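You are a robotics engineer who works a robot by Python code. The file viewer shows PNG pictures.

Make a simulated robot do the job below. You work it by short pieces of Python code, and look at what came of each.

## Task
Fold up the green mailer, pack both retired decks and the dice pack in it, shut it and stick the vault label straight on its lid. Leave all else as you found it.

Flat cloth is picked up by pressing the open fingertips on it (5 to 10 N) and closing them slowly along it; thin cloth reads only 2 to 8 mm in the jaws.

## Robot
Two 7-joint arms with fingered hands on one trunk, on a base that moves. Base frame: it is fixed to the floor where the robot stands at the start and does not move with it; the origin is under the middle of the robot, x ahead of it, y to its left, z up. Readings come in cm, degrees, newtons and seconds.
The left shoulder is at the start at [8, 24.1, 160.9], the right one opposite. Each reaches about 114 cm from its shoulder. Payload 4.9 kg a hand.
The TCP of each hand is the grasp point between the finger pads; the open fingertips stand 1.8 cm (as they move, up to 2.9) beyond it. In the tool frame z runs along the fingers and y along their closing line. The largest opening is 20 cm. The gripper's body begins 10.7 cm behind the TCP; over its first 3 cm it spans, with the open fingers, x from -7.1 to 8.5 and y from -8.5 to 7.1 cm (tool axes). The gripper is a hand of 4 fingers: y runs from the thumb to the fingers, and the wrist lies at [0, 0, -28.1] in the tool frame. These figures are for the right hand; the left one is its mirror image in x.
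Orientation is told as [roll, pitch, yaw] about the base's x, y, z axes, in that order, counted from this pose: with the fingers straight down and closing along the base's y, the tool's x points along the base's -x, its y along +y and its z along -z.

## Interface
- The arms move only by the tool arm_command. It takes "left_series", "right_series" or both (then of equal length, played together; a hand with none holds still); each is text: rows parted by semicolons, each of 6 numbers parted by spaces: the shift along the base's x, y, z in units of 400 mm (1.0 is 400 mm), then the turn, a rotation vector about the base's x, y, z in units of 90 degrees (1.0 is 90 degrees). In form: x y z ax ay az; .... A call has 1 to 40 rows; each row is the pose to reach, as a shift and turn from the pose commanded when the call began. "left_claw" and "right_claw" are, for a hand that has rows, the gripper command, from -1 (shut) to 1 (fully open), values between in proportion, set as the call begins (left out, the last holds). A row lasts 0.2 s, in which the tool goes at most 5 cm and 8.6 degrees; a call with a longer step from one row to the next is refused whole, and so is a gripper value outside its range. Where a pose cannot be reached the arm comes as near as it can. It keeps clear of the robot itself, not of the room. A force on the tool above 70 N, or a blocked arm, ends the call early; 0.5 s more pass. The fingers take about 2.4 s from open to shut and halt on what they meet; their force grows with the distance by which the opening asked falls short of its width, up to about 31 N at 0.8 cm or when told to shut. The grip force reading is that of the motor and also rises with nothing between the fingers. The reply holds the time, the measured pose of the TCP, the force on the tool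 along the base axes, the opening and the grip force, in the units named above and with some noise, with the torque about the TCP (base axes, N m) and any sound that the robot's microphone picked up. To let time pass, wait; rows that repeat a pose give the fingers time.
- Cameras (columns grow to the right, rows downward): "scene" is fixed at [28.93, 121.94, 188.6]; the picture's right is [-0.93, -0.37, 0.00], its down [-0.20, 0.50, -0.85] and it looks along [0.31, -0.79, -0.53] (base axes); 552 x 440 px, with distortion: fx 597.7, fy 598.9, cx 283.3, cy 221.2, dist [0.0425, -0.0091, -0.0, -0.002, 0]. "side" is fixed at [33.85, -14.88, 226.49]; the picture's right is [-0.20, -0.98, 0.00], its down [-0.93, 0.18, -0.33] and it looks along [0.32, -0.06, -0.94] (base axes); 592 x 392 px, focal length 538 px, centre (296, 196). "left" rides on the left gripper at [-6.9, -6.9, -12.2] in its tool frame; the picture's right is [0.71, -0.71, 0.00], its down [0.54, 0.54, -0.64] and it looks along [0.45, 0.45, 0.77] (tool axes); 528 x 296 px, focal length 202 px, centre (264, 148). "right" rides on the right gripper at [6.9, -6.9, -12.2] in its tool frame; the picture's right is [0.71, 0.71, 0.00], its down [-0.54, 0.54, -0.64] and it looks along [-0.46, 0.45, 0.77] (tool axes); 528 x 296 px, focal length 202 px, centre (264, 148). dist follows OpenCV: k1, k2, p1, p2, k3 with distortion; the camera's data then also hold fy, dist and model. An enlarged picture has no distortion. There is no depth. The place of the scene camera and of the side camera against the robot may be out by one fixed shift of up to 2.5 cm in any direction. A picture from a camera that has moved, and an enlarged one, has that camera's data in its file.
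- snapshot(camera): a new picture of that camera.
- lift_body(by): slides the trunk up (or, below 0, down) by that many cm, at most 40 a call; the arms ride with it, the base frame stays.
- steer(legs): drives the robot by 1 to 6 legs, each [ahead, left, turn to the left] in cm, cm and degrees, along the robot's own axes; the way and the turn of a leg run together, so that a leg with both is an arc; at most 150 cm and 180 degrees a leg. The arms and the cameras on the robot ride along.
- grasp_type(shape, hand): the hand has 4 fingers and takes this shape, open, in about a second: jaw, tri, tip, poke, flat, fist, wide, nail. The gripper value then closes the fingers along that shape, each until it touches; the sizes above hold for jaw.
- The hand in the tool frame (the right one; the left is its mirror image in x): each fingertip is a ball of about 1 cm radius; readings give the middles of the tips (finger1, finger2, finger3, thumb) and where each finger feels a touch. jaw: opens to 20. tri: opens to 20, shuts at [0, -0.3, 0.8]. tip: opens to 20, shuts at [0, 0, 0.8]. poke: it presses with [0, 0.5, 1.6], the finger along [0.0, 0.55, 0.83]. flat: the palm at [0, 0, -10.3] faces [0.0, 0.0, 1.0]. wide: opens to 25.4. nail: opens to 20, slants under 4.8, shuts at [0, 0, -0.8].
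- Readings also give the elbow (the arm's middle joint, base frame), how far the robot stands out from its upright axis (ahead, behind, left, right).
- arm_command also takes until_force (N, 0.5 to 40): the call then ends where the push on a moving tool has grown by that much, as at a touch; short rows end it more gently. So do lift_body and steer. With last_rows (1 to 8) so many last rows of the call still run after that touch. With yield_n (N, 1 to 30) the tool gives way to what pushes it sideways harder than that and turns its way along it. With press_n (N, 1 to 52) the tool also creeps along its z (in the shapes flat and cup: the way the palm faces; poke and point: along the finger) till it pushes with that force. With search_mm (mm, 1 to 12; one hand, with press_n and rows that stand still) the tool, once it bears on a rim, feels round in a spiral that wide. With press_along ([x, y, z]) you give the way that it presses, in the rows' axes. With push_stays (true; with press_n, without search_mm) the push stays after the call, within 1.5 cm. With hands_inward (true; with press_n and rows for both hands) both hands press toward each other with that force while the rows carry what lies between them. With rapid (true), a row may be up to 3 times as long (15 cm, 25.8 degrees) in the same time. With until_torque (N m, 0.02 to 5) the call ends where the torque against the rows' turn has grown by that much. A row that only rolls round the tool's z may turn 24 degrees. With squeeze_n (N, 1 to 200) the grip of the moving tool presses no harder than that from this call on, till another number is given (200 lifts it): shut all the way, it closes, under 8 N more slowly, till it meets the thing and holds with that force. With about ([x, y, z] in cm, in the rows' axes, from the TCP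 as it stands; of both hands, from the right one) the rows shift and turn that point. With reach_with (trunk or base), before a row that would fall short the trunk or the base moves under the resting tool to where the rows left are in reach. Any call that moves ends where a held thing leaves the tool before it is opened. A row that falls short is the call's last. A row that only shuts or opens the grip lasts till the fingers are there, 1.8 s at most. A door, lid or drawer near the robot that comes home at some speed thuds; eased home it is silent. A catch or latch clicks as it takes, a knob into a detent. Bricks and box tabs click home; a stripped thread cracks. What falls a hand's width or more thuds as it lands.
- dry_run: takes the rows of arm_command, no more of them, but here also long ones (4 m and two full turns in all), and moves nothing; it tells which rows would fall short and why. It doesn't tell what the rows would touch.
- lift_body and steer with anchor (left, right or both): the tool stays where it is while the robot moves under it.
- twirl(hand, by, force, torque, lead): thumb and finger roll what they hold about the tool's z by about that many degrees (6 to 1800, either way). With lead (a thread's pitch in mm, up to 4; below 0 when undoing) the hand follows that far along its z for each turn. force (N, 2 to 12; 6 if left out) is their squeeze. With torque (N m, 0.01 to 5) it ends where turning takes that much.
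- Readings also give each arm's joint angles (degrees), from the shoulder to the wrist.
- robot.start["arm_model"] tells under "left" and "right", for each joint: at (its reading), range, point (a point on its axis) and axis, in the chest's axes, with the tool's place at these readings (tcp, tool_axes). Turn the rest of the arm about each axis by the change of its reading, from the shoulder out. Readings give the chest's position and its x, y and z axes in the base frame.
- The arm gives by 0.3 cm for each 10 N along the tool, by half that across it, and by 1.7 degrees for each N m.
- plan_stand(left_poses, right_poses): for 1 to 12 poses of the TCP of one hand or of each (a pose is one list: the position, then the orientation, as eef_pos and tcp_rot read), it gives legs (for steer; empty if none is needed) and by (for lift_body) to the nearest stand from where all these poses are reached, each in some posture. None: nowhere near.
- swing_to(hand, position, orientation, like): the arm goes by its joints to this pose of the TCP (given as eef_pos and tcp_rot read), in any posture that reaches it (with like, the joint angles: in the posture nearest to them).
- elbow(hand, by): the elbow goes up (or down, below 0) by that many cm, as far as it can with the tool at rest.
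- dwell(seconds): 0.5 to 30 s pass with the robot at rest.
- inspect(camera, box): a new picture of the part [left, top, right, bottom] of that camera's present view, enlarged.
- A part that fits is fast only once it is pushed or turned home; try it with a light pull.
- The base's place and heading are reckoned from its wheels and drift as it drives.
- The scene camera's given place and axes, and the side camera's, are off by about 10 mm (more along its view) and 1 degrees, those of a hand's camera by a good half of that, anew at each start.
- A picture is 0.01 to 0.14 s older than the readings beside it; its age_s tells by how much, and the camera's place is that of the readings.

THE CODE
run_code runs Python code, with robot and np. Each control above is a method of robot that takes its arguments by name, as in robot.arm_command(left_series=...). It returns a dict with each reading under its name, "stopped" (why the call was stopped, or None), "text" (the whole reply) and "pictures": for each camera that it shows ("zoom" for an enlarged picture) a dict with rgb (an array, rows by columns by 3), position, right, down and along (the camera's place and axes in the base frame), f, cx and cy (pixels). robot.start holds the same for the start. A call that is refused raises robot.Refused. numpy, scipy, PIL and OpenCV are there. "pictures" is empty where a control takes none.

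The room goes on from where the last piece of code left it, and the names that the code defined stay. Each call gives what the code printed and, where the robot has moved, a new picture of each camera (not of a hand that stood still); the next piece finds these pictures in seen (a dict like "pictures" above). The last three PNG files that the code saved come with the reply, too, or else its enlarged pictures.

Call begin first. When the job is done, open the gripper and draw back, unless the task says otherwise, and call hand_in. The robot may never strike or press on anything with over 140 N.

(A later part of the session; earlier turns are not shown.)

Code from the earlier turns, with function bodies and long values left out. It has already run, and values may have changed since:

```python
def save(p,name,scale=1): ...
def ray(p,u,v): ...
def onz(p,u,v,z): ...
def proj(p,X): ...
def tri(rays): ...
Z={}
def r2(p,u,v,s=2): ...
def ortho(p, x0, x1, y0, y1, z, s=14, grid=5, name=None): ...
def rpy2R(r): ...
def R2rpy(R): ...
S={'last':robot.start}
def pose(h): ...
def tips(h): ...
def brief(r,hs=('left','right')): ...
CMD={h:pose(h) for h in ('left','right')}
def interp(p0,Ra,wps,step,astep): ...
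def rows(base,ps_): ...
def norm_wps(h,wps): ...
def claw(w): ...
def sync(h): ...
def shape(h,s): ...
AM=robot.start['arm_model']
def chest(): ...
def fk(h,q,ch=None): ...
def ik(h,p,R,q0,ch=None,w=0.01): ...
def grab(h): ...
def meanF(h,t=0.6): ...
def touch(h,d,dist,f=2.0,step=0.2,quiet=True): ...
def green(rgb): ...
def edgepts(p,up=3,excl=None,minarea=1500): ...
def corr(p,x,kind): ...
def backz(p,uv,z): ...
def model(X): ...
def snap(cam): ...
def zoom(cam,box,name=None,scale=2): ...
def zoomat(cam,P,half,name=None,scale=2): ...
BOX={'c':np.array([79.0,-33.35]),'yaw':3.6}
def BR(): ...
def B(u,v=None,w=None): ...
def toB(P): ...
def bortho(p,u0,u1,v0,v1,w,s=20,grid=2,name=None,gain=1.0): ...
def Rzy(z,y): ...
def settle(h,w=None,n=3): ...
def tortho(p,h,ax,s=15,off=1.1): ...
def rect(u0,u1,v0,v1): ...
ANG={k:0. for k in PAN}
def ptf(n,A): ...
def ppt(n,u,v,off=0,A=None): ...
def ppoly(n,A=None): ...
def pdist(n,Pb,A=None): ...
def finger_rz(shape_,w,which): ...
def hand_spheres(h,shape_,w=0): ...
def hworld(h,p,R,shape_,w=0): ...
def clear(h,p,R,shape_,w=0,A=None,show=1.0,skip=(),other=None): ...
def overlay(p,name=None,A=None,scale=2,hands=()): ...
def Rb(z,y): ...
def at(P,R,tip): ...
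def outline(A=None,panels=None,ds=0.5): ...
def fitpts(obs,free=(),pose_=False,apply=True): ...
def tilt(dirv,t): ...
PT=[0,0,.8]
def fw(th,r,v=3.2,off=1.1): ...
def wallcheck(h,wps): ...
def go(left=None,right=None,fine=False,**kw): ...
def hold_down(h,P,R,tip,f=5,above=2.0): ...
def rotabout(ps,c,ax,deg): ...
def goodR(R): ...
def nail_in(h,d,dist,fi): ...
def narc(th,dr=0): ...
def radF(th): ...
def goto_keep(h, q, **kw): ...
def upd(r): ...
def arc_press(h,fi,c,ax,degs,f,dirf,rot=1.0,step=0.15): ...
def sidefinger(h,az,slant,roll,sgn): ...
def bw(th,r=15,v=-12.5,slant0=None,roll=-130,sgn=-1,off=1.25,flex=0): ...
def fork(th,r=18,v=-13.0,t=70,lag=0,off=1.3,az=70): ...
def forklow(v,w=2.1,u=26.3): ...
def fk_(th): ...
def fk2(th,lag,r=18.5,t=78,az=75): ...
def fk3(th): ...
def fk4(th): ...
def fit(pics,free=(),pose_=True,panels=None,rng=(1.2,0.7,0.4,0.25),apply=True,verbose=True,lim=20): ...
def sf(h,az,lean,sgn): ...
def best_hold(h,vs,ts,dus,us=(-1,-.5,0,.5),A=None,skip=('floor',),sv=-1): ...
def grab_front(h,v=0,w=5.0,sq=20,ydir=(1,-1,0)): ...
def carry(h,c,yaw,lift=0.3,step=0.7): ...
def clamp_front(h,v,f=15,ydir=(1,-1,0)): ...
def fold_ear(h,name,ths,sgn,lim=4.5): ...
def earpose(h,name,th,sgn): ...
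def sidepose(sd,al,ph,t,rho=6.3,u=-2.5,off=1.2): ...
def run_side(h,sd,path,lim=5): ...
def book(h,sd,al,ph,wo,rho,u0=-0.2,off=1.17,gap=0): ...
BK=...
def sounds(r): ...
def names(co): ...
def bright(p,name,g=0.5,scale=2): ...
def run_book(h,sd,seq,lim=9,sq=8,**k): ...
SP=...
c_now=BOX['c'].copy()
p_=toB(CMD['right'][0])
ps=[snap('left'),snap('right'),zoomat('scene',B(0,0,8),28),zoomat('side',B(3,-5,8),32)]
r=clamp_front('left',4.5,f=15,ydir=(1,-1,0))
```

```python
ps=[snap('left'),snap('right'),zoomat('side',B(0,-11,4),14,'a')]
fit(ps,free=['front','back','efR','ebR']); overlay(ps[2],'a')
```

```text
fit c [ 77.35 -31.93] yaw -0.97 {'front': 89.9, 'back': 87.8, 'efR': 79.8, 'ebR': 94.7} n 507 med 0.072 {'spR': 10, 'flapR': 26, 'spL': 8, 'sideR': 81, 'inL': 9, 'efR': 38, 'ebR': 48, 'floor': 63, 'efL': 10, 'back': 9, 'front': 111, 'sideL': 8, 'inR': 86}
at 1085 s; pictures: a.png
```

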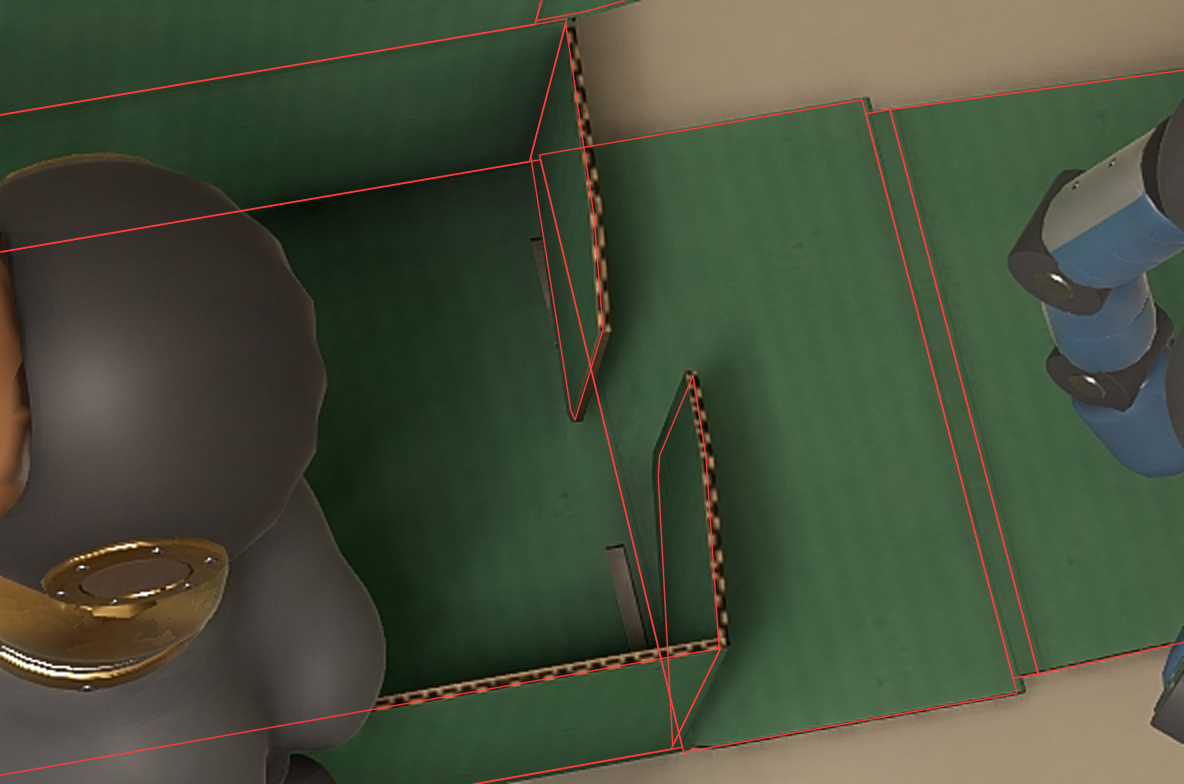

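```python
def efRpose(th,r_=5.4,w_=2.6,off=1.25,t=20,yawd=0):
    A={'efR':th}
    P=ppt('efR',-7.7-w_,-11.6-r_,-off,A)
    a=np.radians(yawd)
    return at(B(P),tilt([-np.sin(a),np.cos(a),0],t),PT),A
Lh=('left',*pose('left'),'jaw',0.6)
for th in (70,80,95,110,120,130):
    ps,A=efRpose(th,yawd=np.interp(th,[80,130],[0,15])); print(th,toB(ps[0]),clear('right',*ps,'poke',A=A,other=Lh))
```

```text
70 [ -3.06 -14.9    3.51] [(-0.6, 'efR', 'f1.tip'), (-0.0, 'efR', 'f3.tip')]
80 [ -2.6  -14.04   3.51] [(-0.5, 'efR', 'f1.tip'), (-0.0, 'efR', 'f3.tip')]
95 [ -2.2  -12.65   3.51] [(-0.4, 'efR', 'f1.tip'), (-0.2, 'flapR', 'f2.1'), (-0.0, 'efR', 'f3.tip'), (0.5, 'ebR', 'f2.2'), (1.0, 'back', 'f2.1'), (3.8, 'other f1.0', 'f1.1')]
110 [ -2.16 -11.2    3.51] [(-1.3, 'ebR', 'f2.1'), (-0.7, 'flapR', 'f2.1'), (-0.6, 'back', 'f2.1'), (-0.3, 'efR', 'f1.tip'), (-0.3, 'lid', 'f2.1'), (-0.0, 'efR', 'f3.tip'), (0.2, 'efR', 'f0.2'), (0.2, 'front', 'f0.2'), (2.3, 'other f1.0', 'f1.1')]
120 [ -2.35 -10.25   3.51] [(-1.0, 'ebR', 'f2.tip'), (-0.5, 'lid', 'f2.1'), (-0.4, 'back', 'f2.1'), (-0.4, 'efR', 'f0.2'), (-0.4, 'front', 'f0.2'), (-0.2, 'efR', 'f1.tip'), (-0.2, 'flapR', 'f2.1'), (0.0, 'efR', 'f3.tip'), (1.4, 'other f1.0', 'f1.1')]
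130 [-2.69 -9.35  3.51] [(-1.0, 'efR', 'f0.2'), (-1.0, 'front', 'f0.2'), (-0.1, 'back', 'f2.1'), (-0.1, 'efR', 'f1.tip'), (-0.1, 'lid', 'f2.1'), (0.0, 'ebR', 'f2.tip'), (0.0, 'efR', 'f3.tip'), (0.7, 'other f1.0', 'f1.1')]
at 1085 s; pictures: none, as the robot has not moved
```

```python
def minclear(h,ps,shape_,w,A,ignore=(),other=None,skip=()):
    o=[c for c in clear(h,*ps,shape_,w,A,show=3,other=other,skip=skip) if (c[1],c[2]) not in ignore]
    return o[0] if o else (3,'','')
res=[]
for t in (25,35,45,55):
  for yw in (-30,-15,0,15,30):
    for w_ in (2.6,3.4):
      m=min(minclear('right',efRpose(th,w_=w_,t=t,yawd=yw)[0],'poke',0,{'efR':th},ignore=[('efR','f3.tip')],other=Lh) for th in (80,105,130))
      res.append((m,t,yw,w_))
for x in sorted(res,reverse=True)[:6]: print(x)
for sg in (1,-1):
  for th in (70,90,110,130):
    ps=earpose('right','efR',th,sg); print(sg,th,toB(ps[0]),R2rpy(ps[1]),clear('right',*ps,'tip',0,{'efR':th},other=Lh))
```

```text
((-0.5, 'efR', 'f0.2'), 55, 0, 3.4)
((-0.5, 'ebR', 'f2.2'), 55, 0, 2.6)
((-1.0, 'flapR', 'f2.1'), 35, 15, 3.4)
((-1.0, 'efR', 'f0.2'), 45, 0, 3.4)
((-1.0, 'efR', 'f0.2'), 45, 0, 2.6)
((-1.0, 'ebR', 'f2.tip'), 35, 15, 2.6)
1 70 [ -5.29 -29.53   4.55] [  0.   -12.   -98.97] [(0.6, 'efR', 'f0.tip')]
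1 90 [ -4.32 -27.8    4.55] [  0.   -12.   -98.97] [(0.6, 'efR', 'f0.tip')]
1 110 [ -3.99 -25.84   4.55] [  0.   -12.   -98.97] [(0.6, 'efR', 'f0.tip')]
1 130 [ -4.36 -23.89   4.55] [  0.   -12.   -98.97] [(0.7, 'efR', 'f0.tip')]
-1 70 [ -5.29 -29.53   4.55] [-0.   12.   81.03] [(0.6, 'efR', 'f2.tip')]
-1 90 [ -4.32 -27.8    4.55] [-0.   12.   81.03] [(0.6, 'efR', 'f2.tip')]
-1 110 [ -3.99 -25.84   4.55] [-0.   12.   81.03] [(0.6, 'efR', 'f2.tip')]
-1 130 [ -4.36 -23.89   4.55] [-0.   12.   81.03] [(0.7, 'efR', 'f2.tip')]
at 1085 s; pictures: none, as the robot has not moved
```

```python
ps=earpose('right','efR',66,1)
r=go(right=[(ps[0]+[0,0,14],ps[1])],quiet=True); shape('right','tip'); r=settle('right',0)
r=go(right=[(ps[0]+[0,0,3],ps[1]),ps],step=1.5,until_force=4,quiet=True,fine=True); assert not r.get('stopped')
print(toB(tips('right')))
ok=fold_ear('right','efR',[80,95,110,122,131],1); print(ok)
pz=zoomat('side',B(0,-11,4),14); fit([pz,snap('left')],free=['efR'],lim=70,rng=(2,1.2,.7,.3),apply=False)
ANG['efR']=130; overlay(pz,'a',hands=['right'])
```

```text
[[ -3.86 -17.93   1.57]
 [ -4.98 -30.1    3.84]
 [ -7.15 -41.3    6.4 ]
 [ -6.34 -29.91   3.85]]
80 [-0.14  0.13  0.19] None
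95 [ 0.17  0.34 -0.16] None
110 [-0.1  -0.17  0.29] None
122 [-0.17  0.02 -0.24] None
131 [ 0.19 -0.09  0.  ] [[13.54, -0.63, 0.68], None, None, None]
True
fit c [ 77.34 -32.04] yaw -0.95 {'efR': 101.1} n 332 med 0.070 {'sideL': 2, 'spR': 16, 'flapR': 1, 'flapL': 1, 'sideR': 70, 'spL': 3, 'front': 89, 'ebR': 30, 'back': 13, 'efR': 30, 'floor': 52, 'inR': 25}
at 1112 s; pictures: scene, right, side, a.png
```

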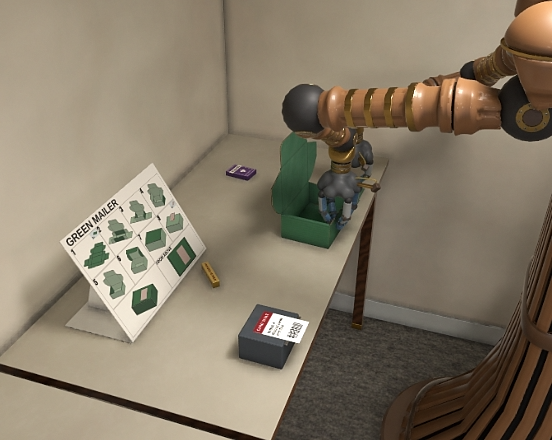

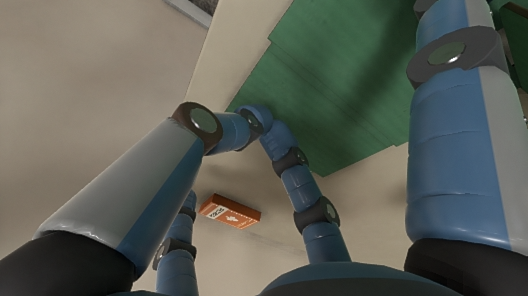

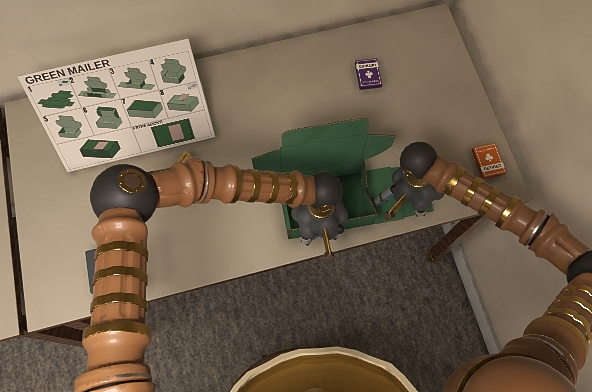

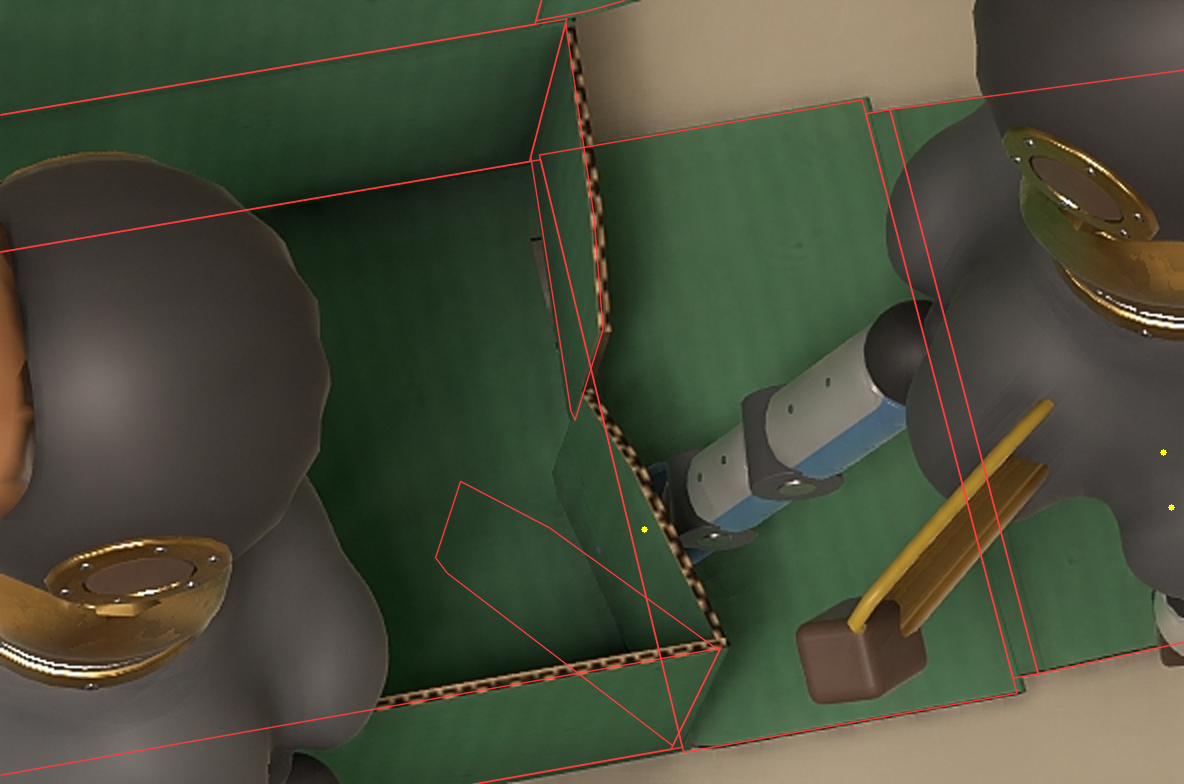

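```python
print(S['last']['right_fingertips'],toB(tips('right'))[0],toB(pose('right')[0]))
def meas_ear(name='efR',g=None):
    if g is not None: ANG[name]=g
    pz=zoomat('side',B(0,-11,4),14); c_,y_=BOX['c'].copy(),BOX['yaw']
    fit([pz,snap('left')],free=[name],lim=30,rng=(1.5,1.0,.6,.3),pose_=False,verbose=False); BOX['c'],BOX['yaw']=c_,y_
    return ANG[name],pz
ANG['efR']=101
for k in range(4):
    th=ANG['efR']; tgt=min(th+12,131)
    d=ppt('efR',-10.3,-17.0,-1.2,{'efR':tgt})-ppt('efR',-10.3,-17.0,-1.2,{'efR':th})
    ps=(CMD['right'][0]+BR()@(d*1.1),CMD['right'][1])
    cl=clear('right',*ps,'tip',0,{'efR':tgt},other=Lh,show=0.3); print([c for c in cl if c[2]!='f0.tip'])
    r=go(right=[ps],step=0.4,until_force=4,quiet=True); assert not r.get('stopped')
    a_,pz=meas_ear(g=tgt-2); print(tgt,a_,toB(tips('right'))[0],S['last']['right_fingertips'][0],meanF('right'))
    if a_>127: break
overlay(pz,'a',hands=['right'])
```

```text
[[12.34, -0.06, 0.31], [0.03, 0.63, 0.68], [-11.65, 0.07, 0.56], [0.02, -0.74, 0.67]] [ -2.66 -11.91   1.72] [ -4.28 -23.81   4.59]
[(-1.3, 'efR', 'f0.2')]
113 114.99186698221651 [ -2.89 -10.77   1.66] [12.24, 0.0, 0.39] [-0.18 -0.48  0.16]
[(-1.3, 'efR', 'f0.2')]
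126.99186698221651 127.94770710880016 [-3.17 -9.64  1.78] [12.24, 0.0, 0.39] [ 0.29 -1.34  0.36]
at 1116 s; pictures: scene, right, side, a.png
```

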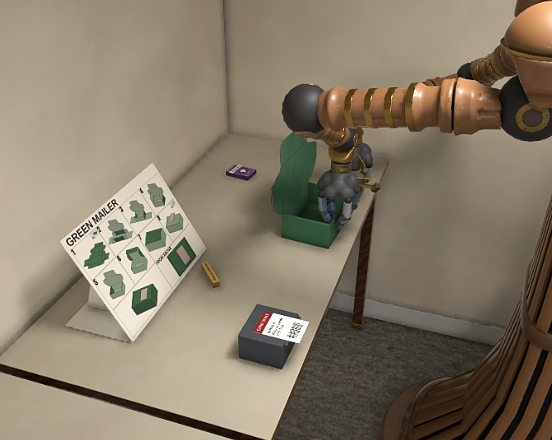

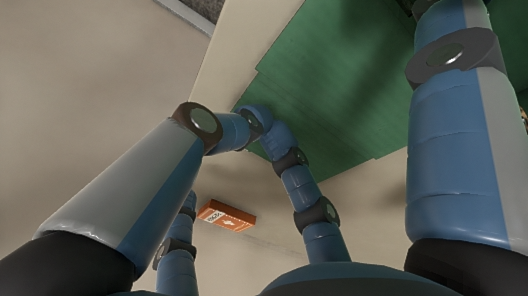

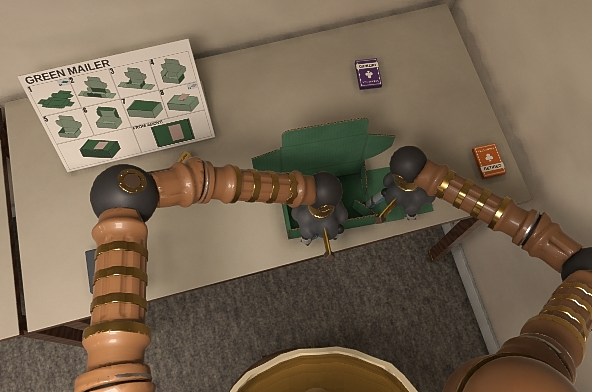

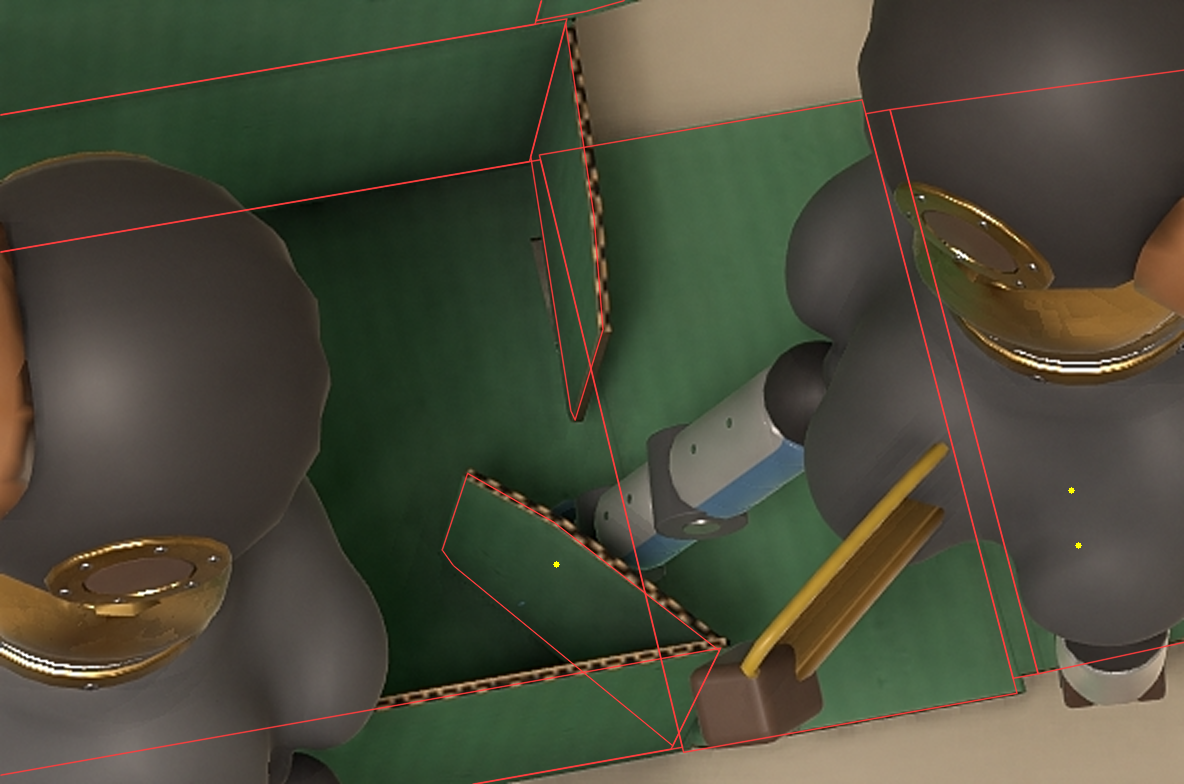

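```python
d=ppt('efR',-10.3,-17.0,-1.2,{'efR':132})-ppt('efR',-10.3,-17.0,-1.2,{'efR':128})
r=go(right=[CMD['right'][0]+BR()@(d*1.1)],step=0.4,until_force=4,quiet=True,hold=2)
a_,pz=meas_ear(g=131); print(a_)
p_=toB(CMD['right'][0])
r=go(right=[B(p_+[0.8,-3.5,0]),B(p_+[0.8,-7,0.5]),B(p_+[0.8,-9,9])],step=0.8,quiet=True,until_force=4)
a_,pz=meas_ear(g=92); print(a_)
overlay(pz,'a',hands=['right'])
```

```text
132.2992469199815
105.8271779693167
at 1124 s; pictures: scene, right, side, a.png
```

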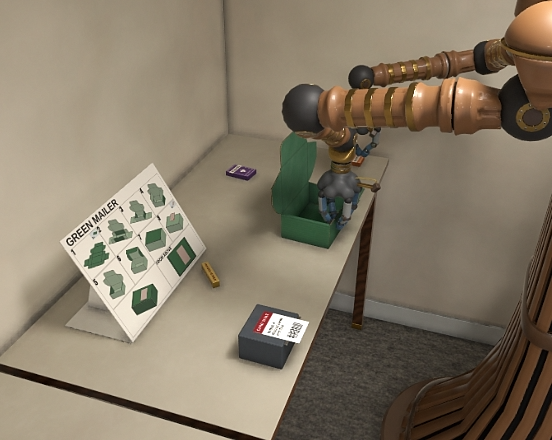

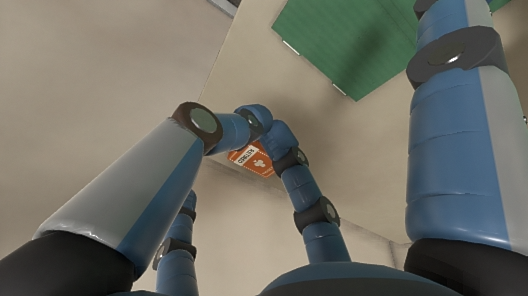

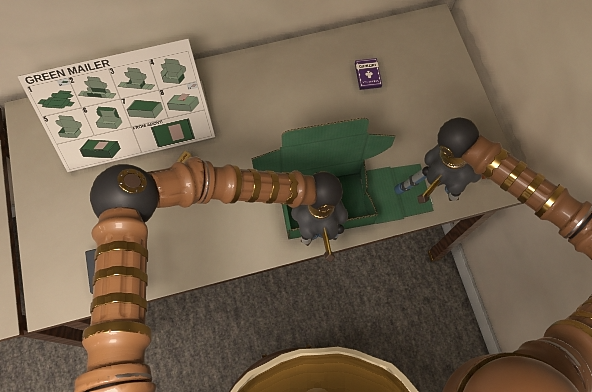

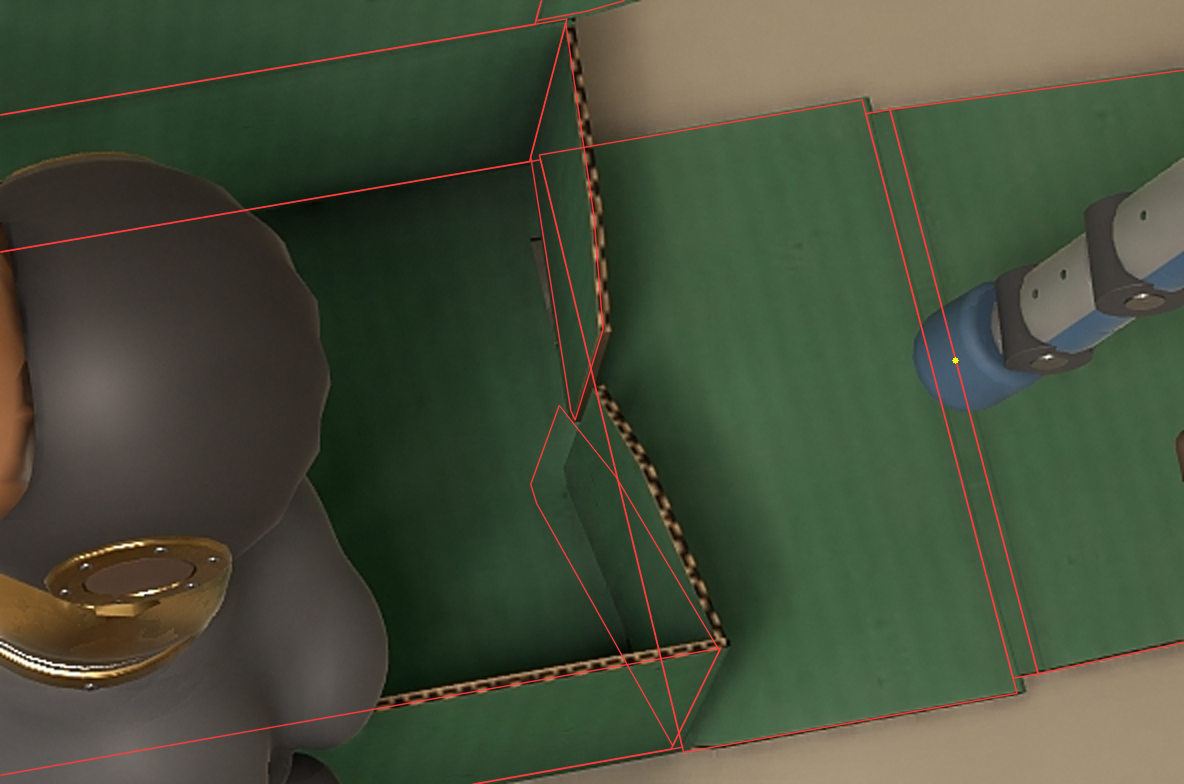

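```python
ANG['efR']=98.5
Rp=tilt([0,1,0],47)
pre=at(B(-2.5,-31,2.15),Rp,PT)
r=go(right=[(B(-4,-30,16),Rzy(0) if False else tilt([0,1,0],0))],quiet=True); shape('right','poke')
print(clear('right',*pre,'poke',show=2))
r=go(right=[(pre[0]+[0,0,6],pre[1])],quiet=True,fine=True); print(S['last']['right_elbow'],S['last']['right_joint angles'],S['last']['right_fingertips'])
r=go(right=[pre],step=1,until_force=4,quiet=True,fine=True); assert not r.get('stopped')
print(toB(tips('right')))
sync('left'); r=go(left=[CMD['left'][0]+[0,0,0.1]],quiet=True,hold=2); print(r['left_ft_force'])
QL=CMD['left']
r=go(left=[rotabout((QL[0]+[0,0,0.1],QL[1]),B(0,12.0,0),BR()@[1,0,0],-7)],step=0.5,astep=1.5,until_force=10,quiet=True,hold=2); print(r['left_ft_force'],r.get('stopped'))
zoomat('right',B(-2.5,-28,3),10,'a'); zoomat('left',B(-5,-20,3),16,'b')
```

```text
[(1.0, 'table', 'f3.tip'), (1.8, 'inR', 'f3.tip')]
[35.37, -75.8, 125.34] [79.1, 61.3, -96.5, 67.2, 112.1, -83.2, -105.9] [[3.48, 0.07, -3.92], [0.07, 3.41, -3.88], [-3.4, 0.02, -3.82], [0.02, 0.03, 0.78]]
[[ -5.96 -34.32   5.53]
 [ -2.54 -32.02   7.92]
 [  0.92 -34.31   5.4 ]
 [ -2.5  -30.93   2.27]]
[0.2, -0.4, 11.8]
[-0.8, 0.0, 0.4] None
at 1137 s; pictures: scene, right, left, side, a.png, b.png
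```

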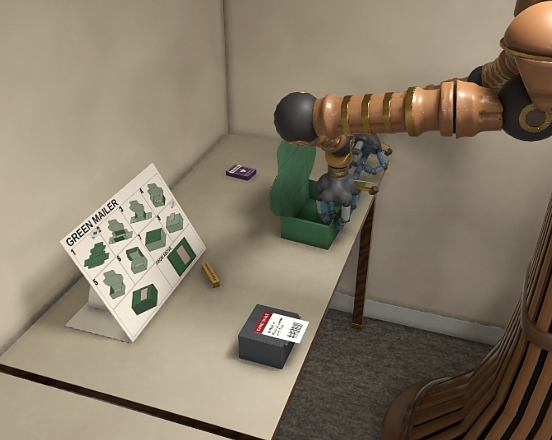

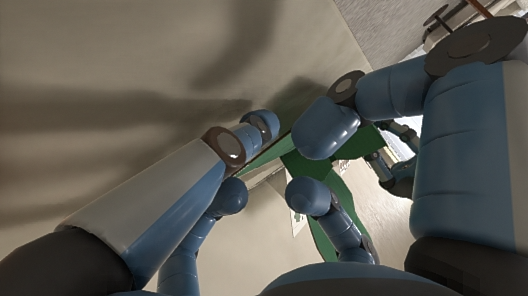

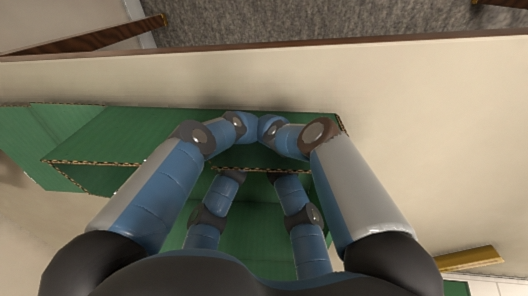

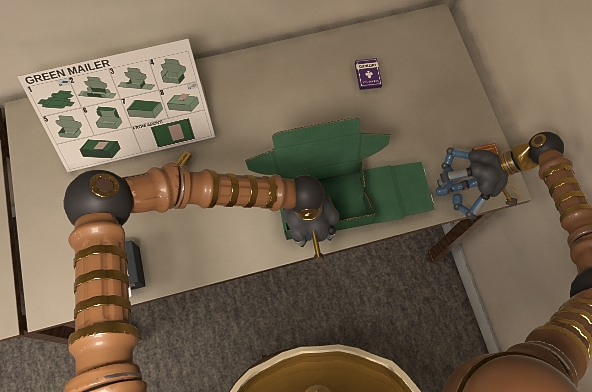

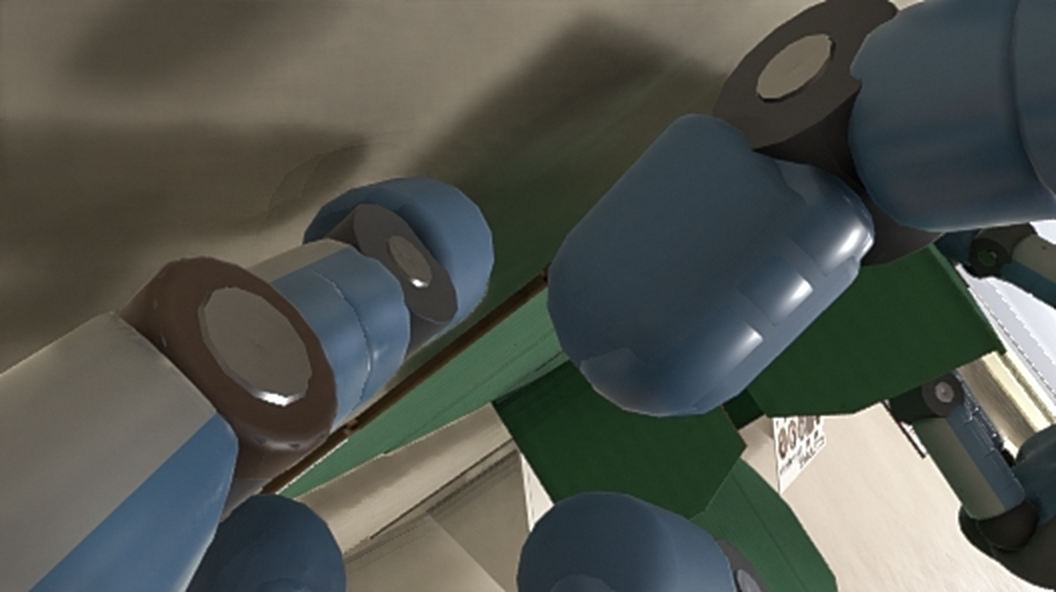

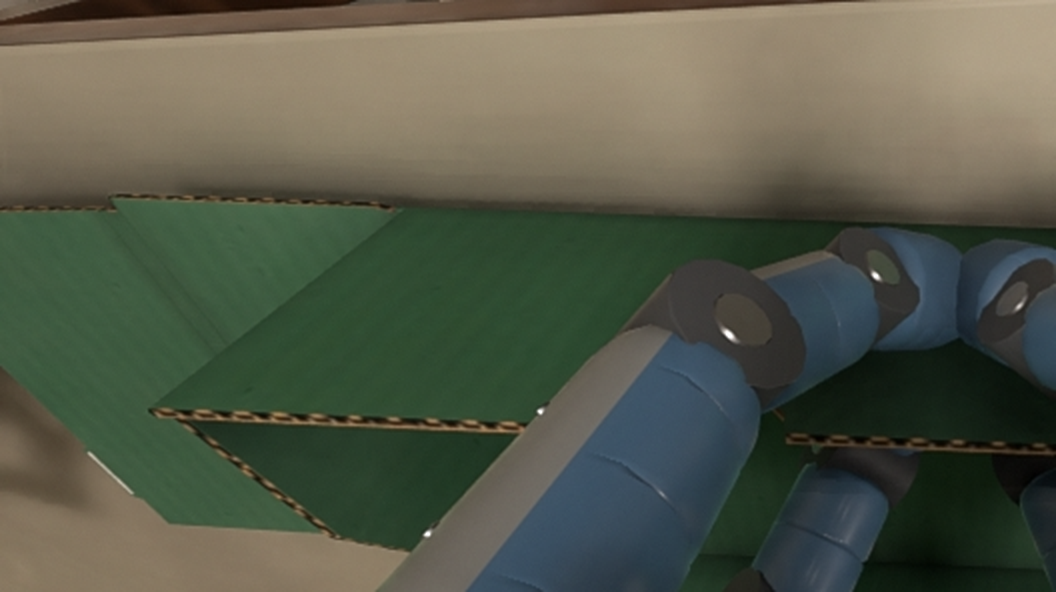

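```python
def onv(p,u,v,vv):
    o,d=r2(p,u,v); o=toB(o); d=BR().T@d; return o+d*(vv-o[1])/d[1]
E1=onv(Z['a'],450,350,-28.4); print(E1,onv(Z['a'],530,290,-28.4))
assert E1[2]>3.2
r=go(right=[at(B(-2.5,-27,2.1),Rp,PT)],step=0.7,until_force=3,quiet=True,fine=True); print(r.get('stopped'),r['right_ft_force'],r.get('right_touch'))
assert not r.get('stopped')
r=go(left=[(QL[0]+[0,0,0.15],QL[1])],step=0.4,astep=1.2,until_force=10,quiet=True,hold=2); print(r['left_ft_force'],r.get('stopped'),r.get('right_touch'))
r=go(left=[(None,None)],hold=6,press_n=18,press_along=[0,0,-1],push_stays=True)
ANG.update(sideR=10,spR=3,inR=3)
ps=[snap('left'),zoomat('side',B(0,-14,4),22)]
fit(ps,free=['sideR']); overlay(ps[1],'a',hands=['right']); overlay(ps[0],'b')
```

```text
[ -0.68 -28.4    2.93] [ -2.73 -28.4    2.95]
Traceback (most recent call last):
  File "code103", line 5, in <module>
    assert E1[2]>3.2
           ^^^^^^^^^
AssertionError
at 1137 s; pictures: none, as the robot has not moved
```

```python
r=go(left=[rotabout((QL[0]+[0,0,0.1],QL[1]),B(0,12.0,0),BR()@[1,0,0],-8.5)],step=0.5,astep=1.5,until_force=10,quiet=True,hold=2); print(r['left_ft_force'],r.get('stopped'))
r=go(right=[at(B(-2.5,-30,1.9),Rp,PT),at(B(-2.5,-27,1.95),Rp,PT)],step=0.7,until_force=3,quiet=True,fine=True); print(r.get('stopped'),r['right_ft_force'],r.get('right_touch'),toB(tips('right'))[3])
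assert not r.get('stopped')
r=go(left=[(QL[0]+[0,0,0.15],QL[1])],step=0.4,astep=1.2,until_force=10,quiet=True,hold=2); print(r['left_ft_force'],r.get('stopped'),r.get('right_touch'))
r=go(left=[(None,None)],hold=6,press_n=18,press_along=[0,0,-1],push_stays=True)
ANG.update(sideR=10,spR=3,inR=3)
ps=[snap('left'),zoomat('side',B(0,-14,4),22)]
fit(ps,free=['sideR']); overlay(ps[1],'a',hands=['right']); overlay(ps[0],'b')
```

```text
[-0.1, -0.2, -0.5] None
None [-1.1, -0.5, 1.1] None [ -2.54 -27.09   1.96]
[0.6, -1.2, 0.7] None [None, None, None, [-0.01, 0.68, 0.21]]
L [ 69.77 -27.77  89.57] [   0.    -0.4 -135.5] F [-3.2, 0.8, 16.4] w 0.53 gf 30.4 el [ 68.   8. 139.]
    left_mean force: [-2.75, 0.49, 15.16] | left_still pressing with: 18 | left_touch: [[-0.56, -0.02, 0.82], [-0.03, 0.66, 0.69], [0.61, -0.06, 0.75], [0.1, -0.58, 0.62]] | right_mean force: [0.04, 0.0, -0.57] | right_touch: [-, -, -, [-0.04, 1.14, 0.17]] | left joints allow a turn about the tool's z of: [220.0, -160.0]
fit c [ 77.24 -32.23] yaw -0.84 {'sideR': 9.2} n 459 med 0.072 {'spR': 24, 'lid': 3, 'flapR': 26, 'spL': 4, 'sideR': 68, 'efR': 33, 'ebR': 31, 'floor': 66, 'back': 14, 'front': 107, 'sideL': 2, 'inR': 81}
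at 1147 s; pictures: scene, right, left, side, a.png, b.png
```

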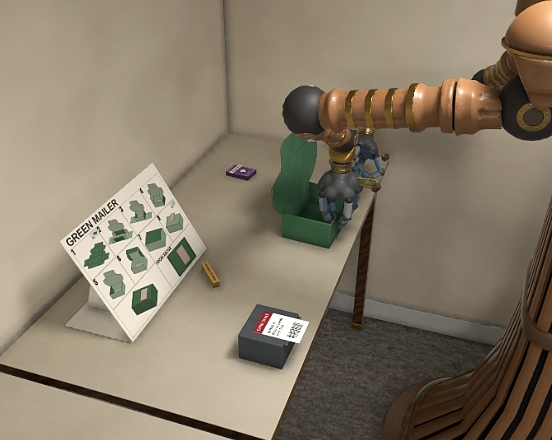

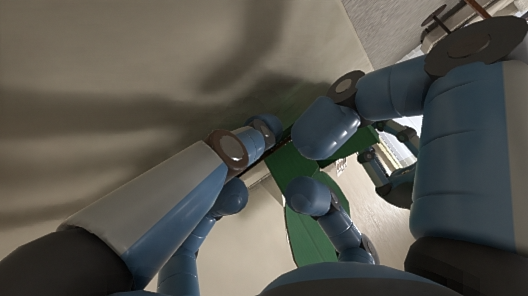

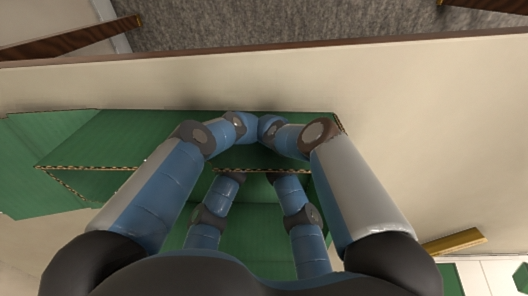

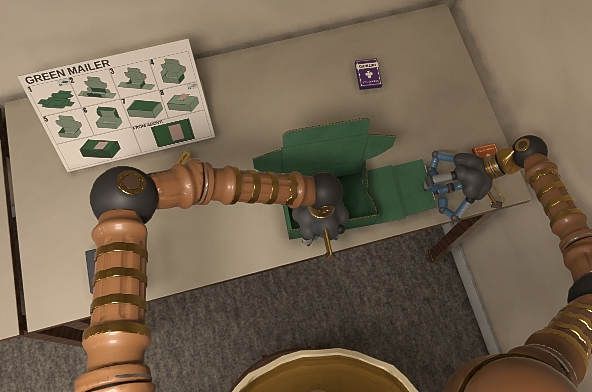

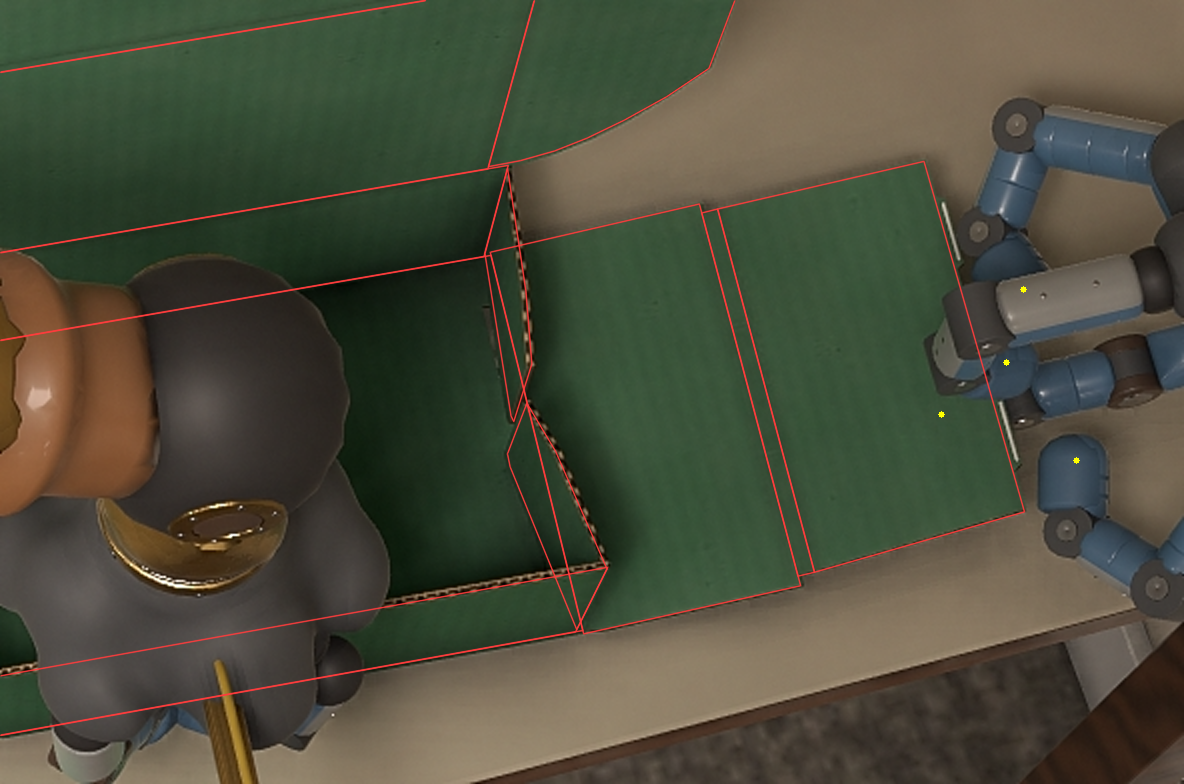

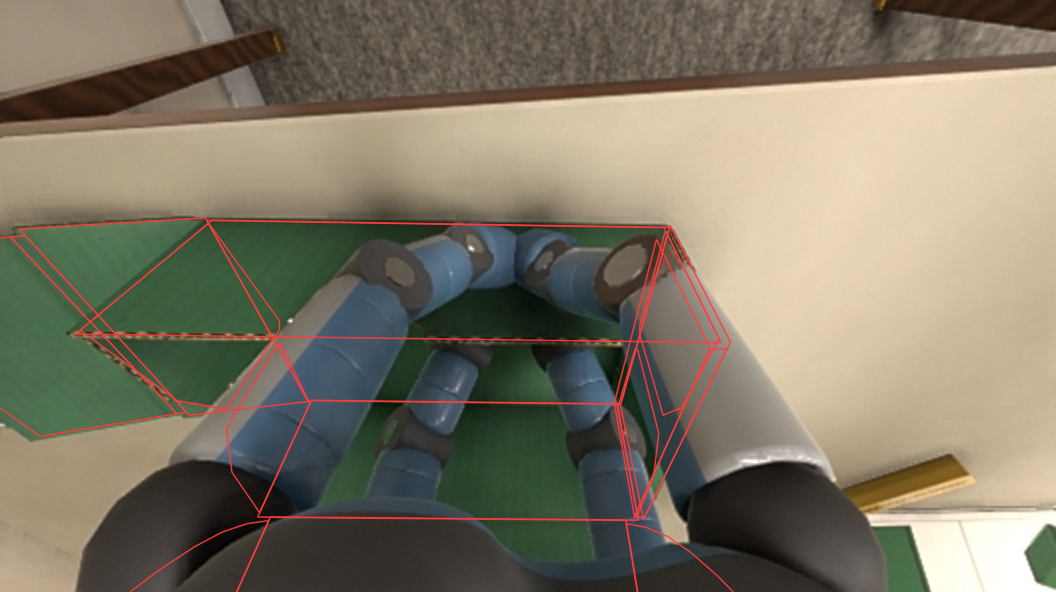

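```python
def run_side(h,sd,path,lim=5,u=-2.9):
    for al,ph,t in path:
        q,A=sidepose(sd,al,ph,t,u=u)
        r=go(**{h:[q]},step=0.6,astep=2,until_force=lim,quiet=True)
        F=BR().T@meanF(h,0.6); print(al,ph,F,S['last'].get(h+'_touch'),sounds(r))
        if r.get('stopped') or np.linalg.norm(F)>lim: return False
    return True
ok=run_side('right','R',[(13,8,46),(19,14,45),(28,18,43),(38,20,41),(48,20,39),(58,20,38),(68,20,36)]); print(ok)
ANG.update(sideR=68,spR=10,inR=10)
ps=[snap('left'),zoomat('side',B(0,-14,6),20)]
overlay(ps[1],'a',hands=['right']); overlay(ps[0],'b')
```

```text
13 8 [-0.35 -0.08 -0.87] [None, None, None, [0.0, 0.8, 0.41]] []
19 14 [ 0.16 -0.3  -0.78] [None, None, None, [0.03, 0.84, 0.6]] []
28 18 [-0.03 -0.41 -0.77] [None, None, None, [0.04, 0.93, 0.76]] []
38 20 [ 0.16 -0.52 -0.7 ] [None, None, None, [0.04, 0.91, 0.87]] []
48 20 [ 0.23 -0.32 -0.65] [None, None, None, [0.06, 0.77, 0.95]] []
58 20 [ 0.26 -0.91  0.19] [None, None, None, [0.06, 0.91, 1.06]] []
68 20 [-0.27 -0.43  0.02] [None, None, None, [0.0, 0.73, 1.19]] []
True
at 1162 s; pictures: scene, right, side, a.png, b.png
```

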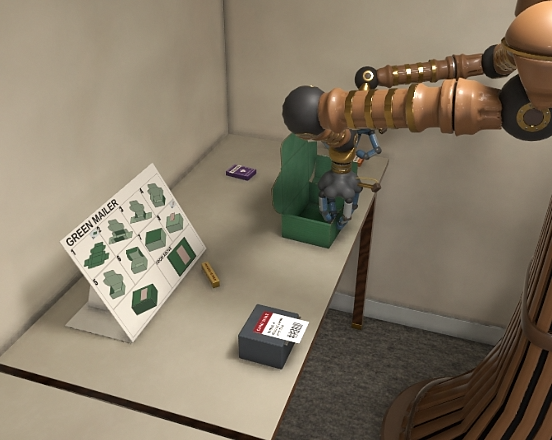

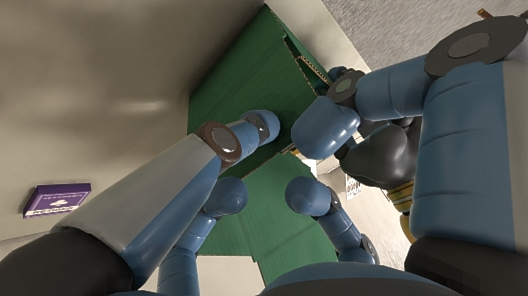

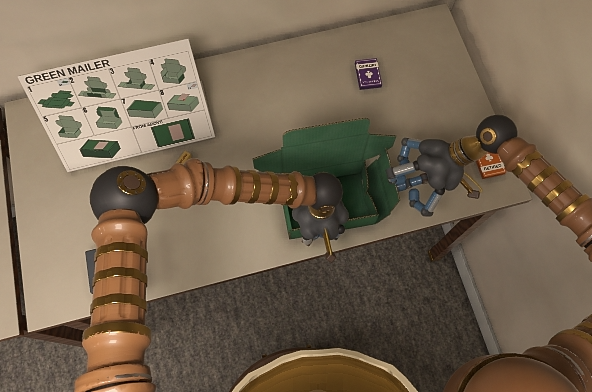

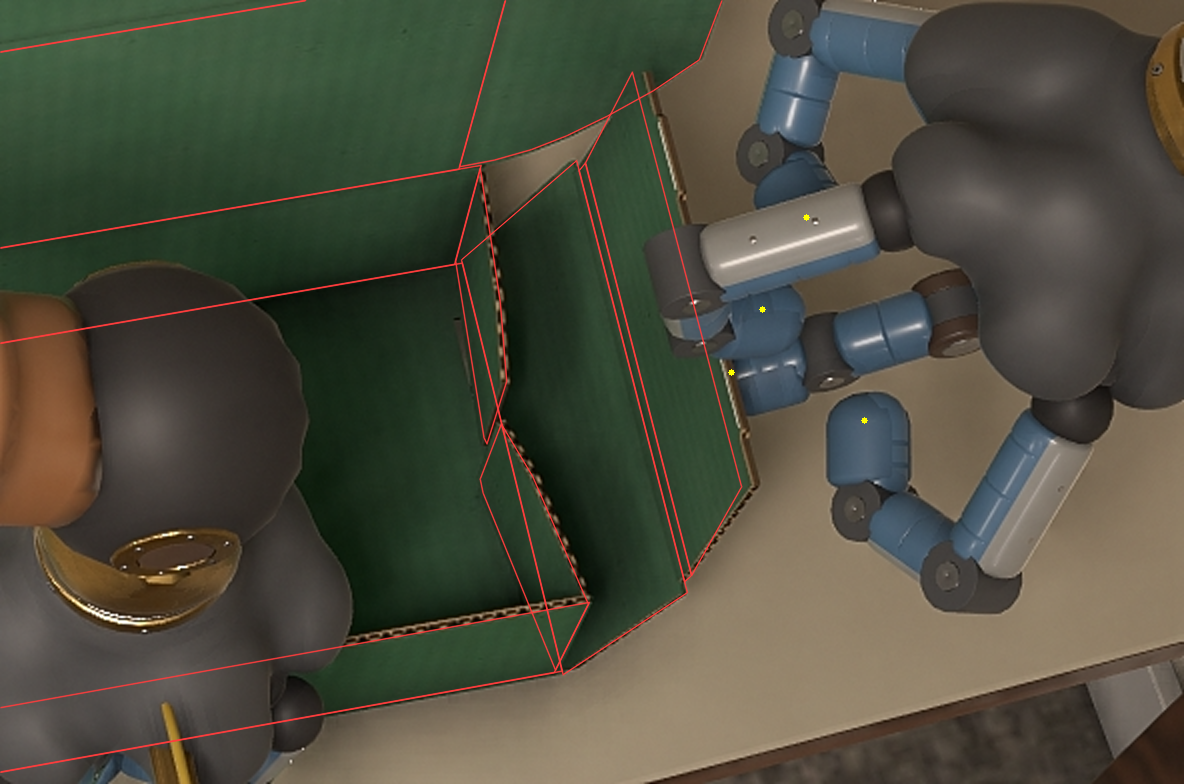

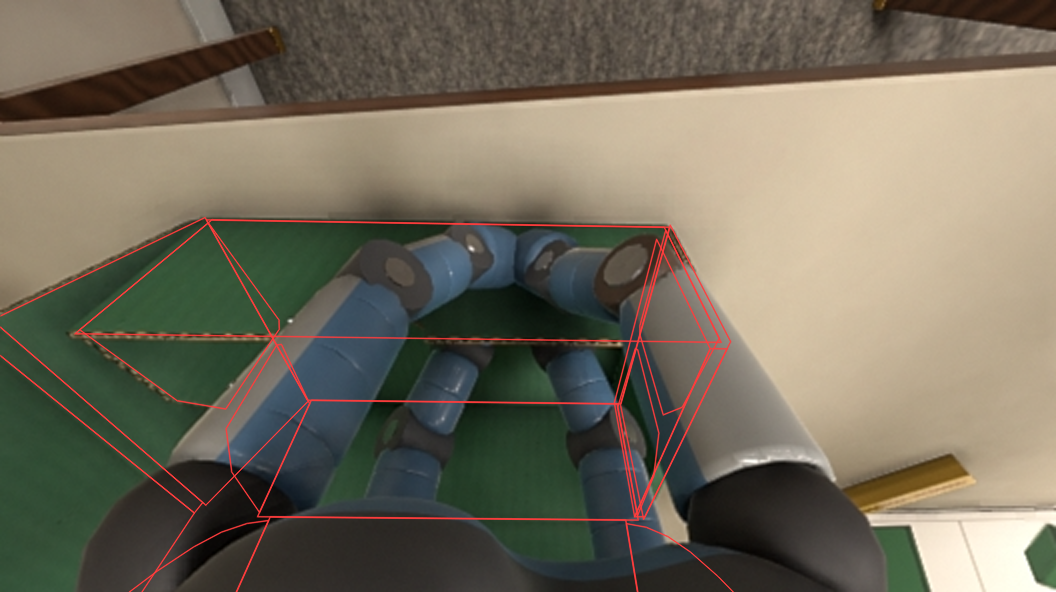

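```python
Lh=('left',*pose('left'),'jaw',0.6)
P2=[(78,20,36),(86,20,36),(90,24,36),(90,35,36),(90,48,36),(90,62,36),(90,76,36),(90,90,36),(90,103,36)]
bad=False
for al,ph,t in P2:
    q,A=sidepose('R',al,ph,t,u=-2.9); cl=[c for c in clear('right',*q,'poke',A=A,other=Lh,show=0.5) if c[1:]!=('inR','f3.tip')]; print(al,ph,cl)
    if cl and cl[0][0]<-0.1: bad=True
if not bad:
    ok=run_side('right','R',P2); print(ok)
    ANG.update(sideR=90,spR=51,inR=52)
    ps=[snap('right'),zoomat('side',B(0,-10,6),18)]
    overlay(ps[1],'a',hands=['right']); zoomat('right',B(-7.5,-11.4,8.4),3,'b')
```

```text
78 20 [(0.2, 'flapR', 'f2.1')]
86 20 [(0.3, 'flapR', 'f2.1')]
90 24 [(0.4, 'flapR', 'f2.1')]
90 35 [(0.4, 'flapR', 'f2.1')]
90 48 [(0.5, 'flapR', 'f2.1'), (2.2, 'other palm', 'f1.2')]
90 62 [(0.5, 'lid', 'f2.1'), (1.0, 'other palm', 'f1.1')]
90 76 [(-0.1, 'other palm', 'f1.1'), (0.4, 'lid', 'f2.1')]
90 90 [(-1.0, 'other palm', 'f1.1'), (0.4, 'lid', 'f2.1')]
90 103 [(-1.4, 'other palm', 'f1.1'), (-0.1, 'inR', 'f3.2'), (0.4, 'lid', 'f2.1')]
at 1162 s; pictures: none, as the robot has not moved
```

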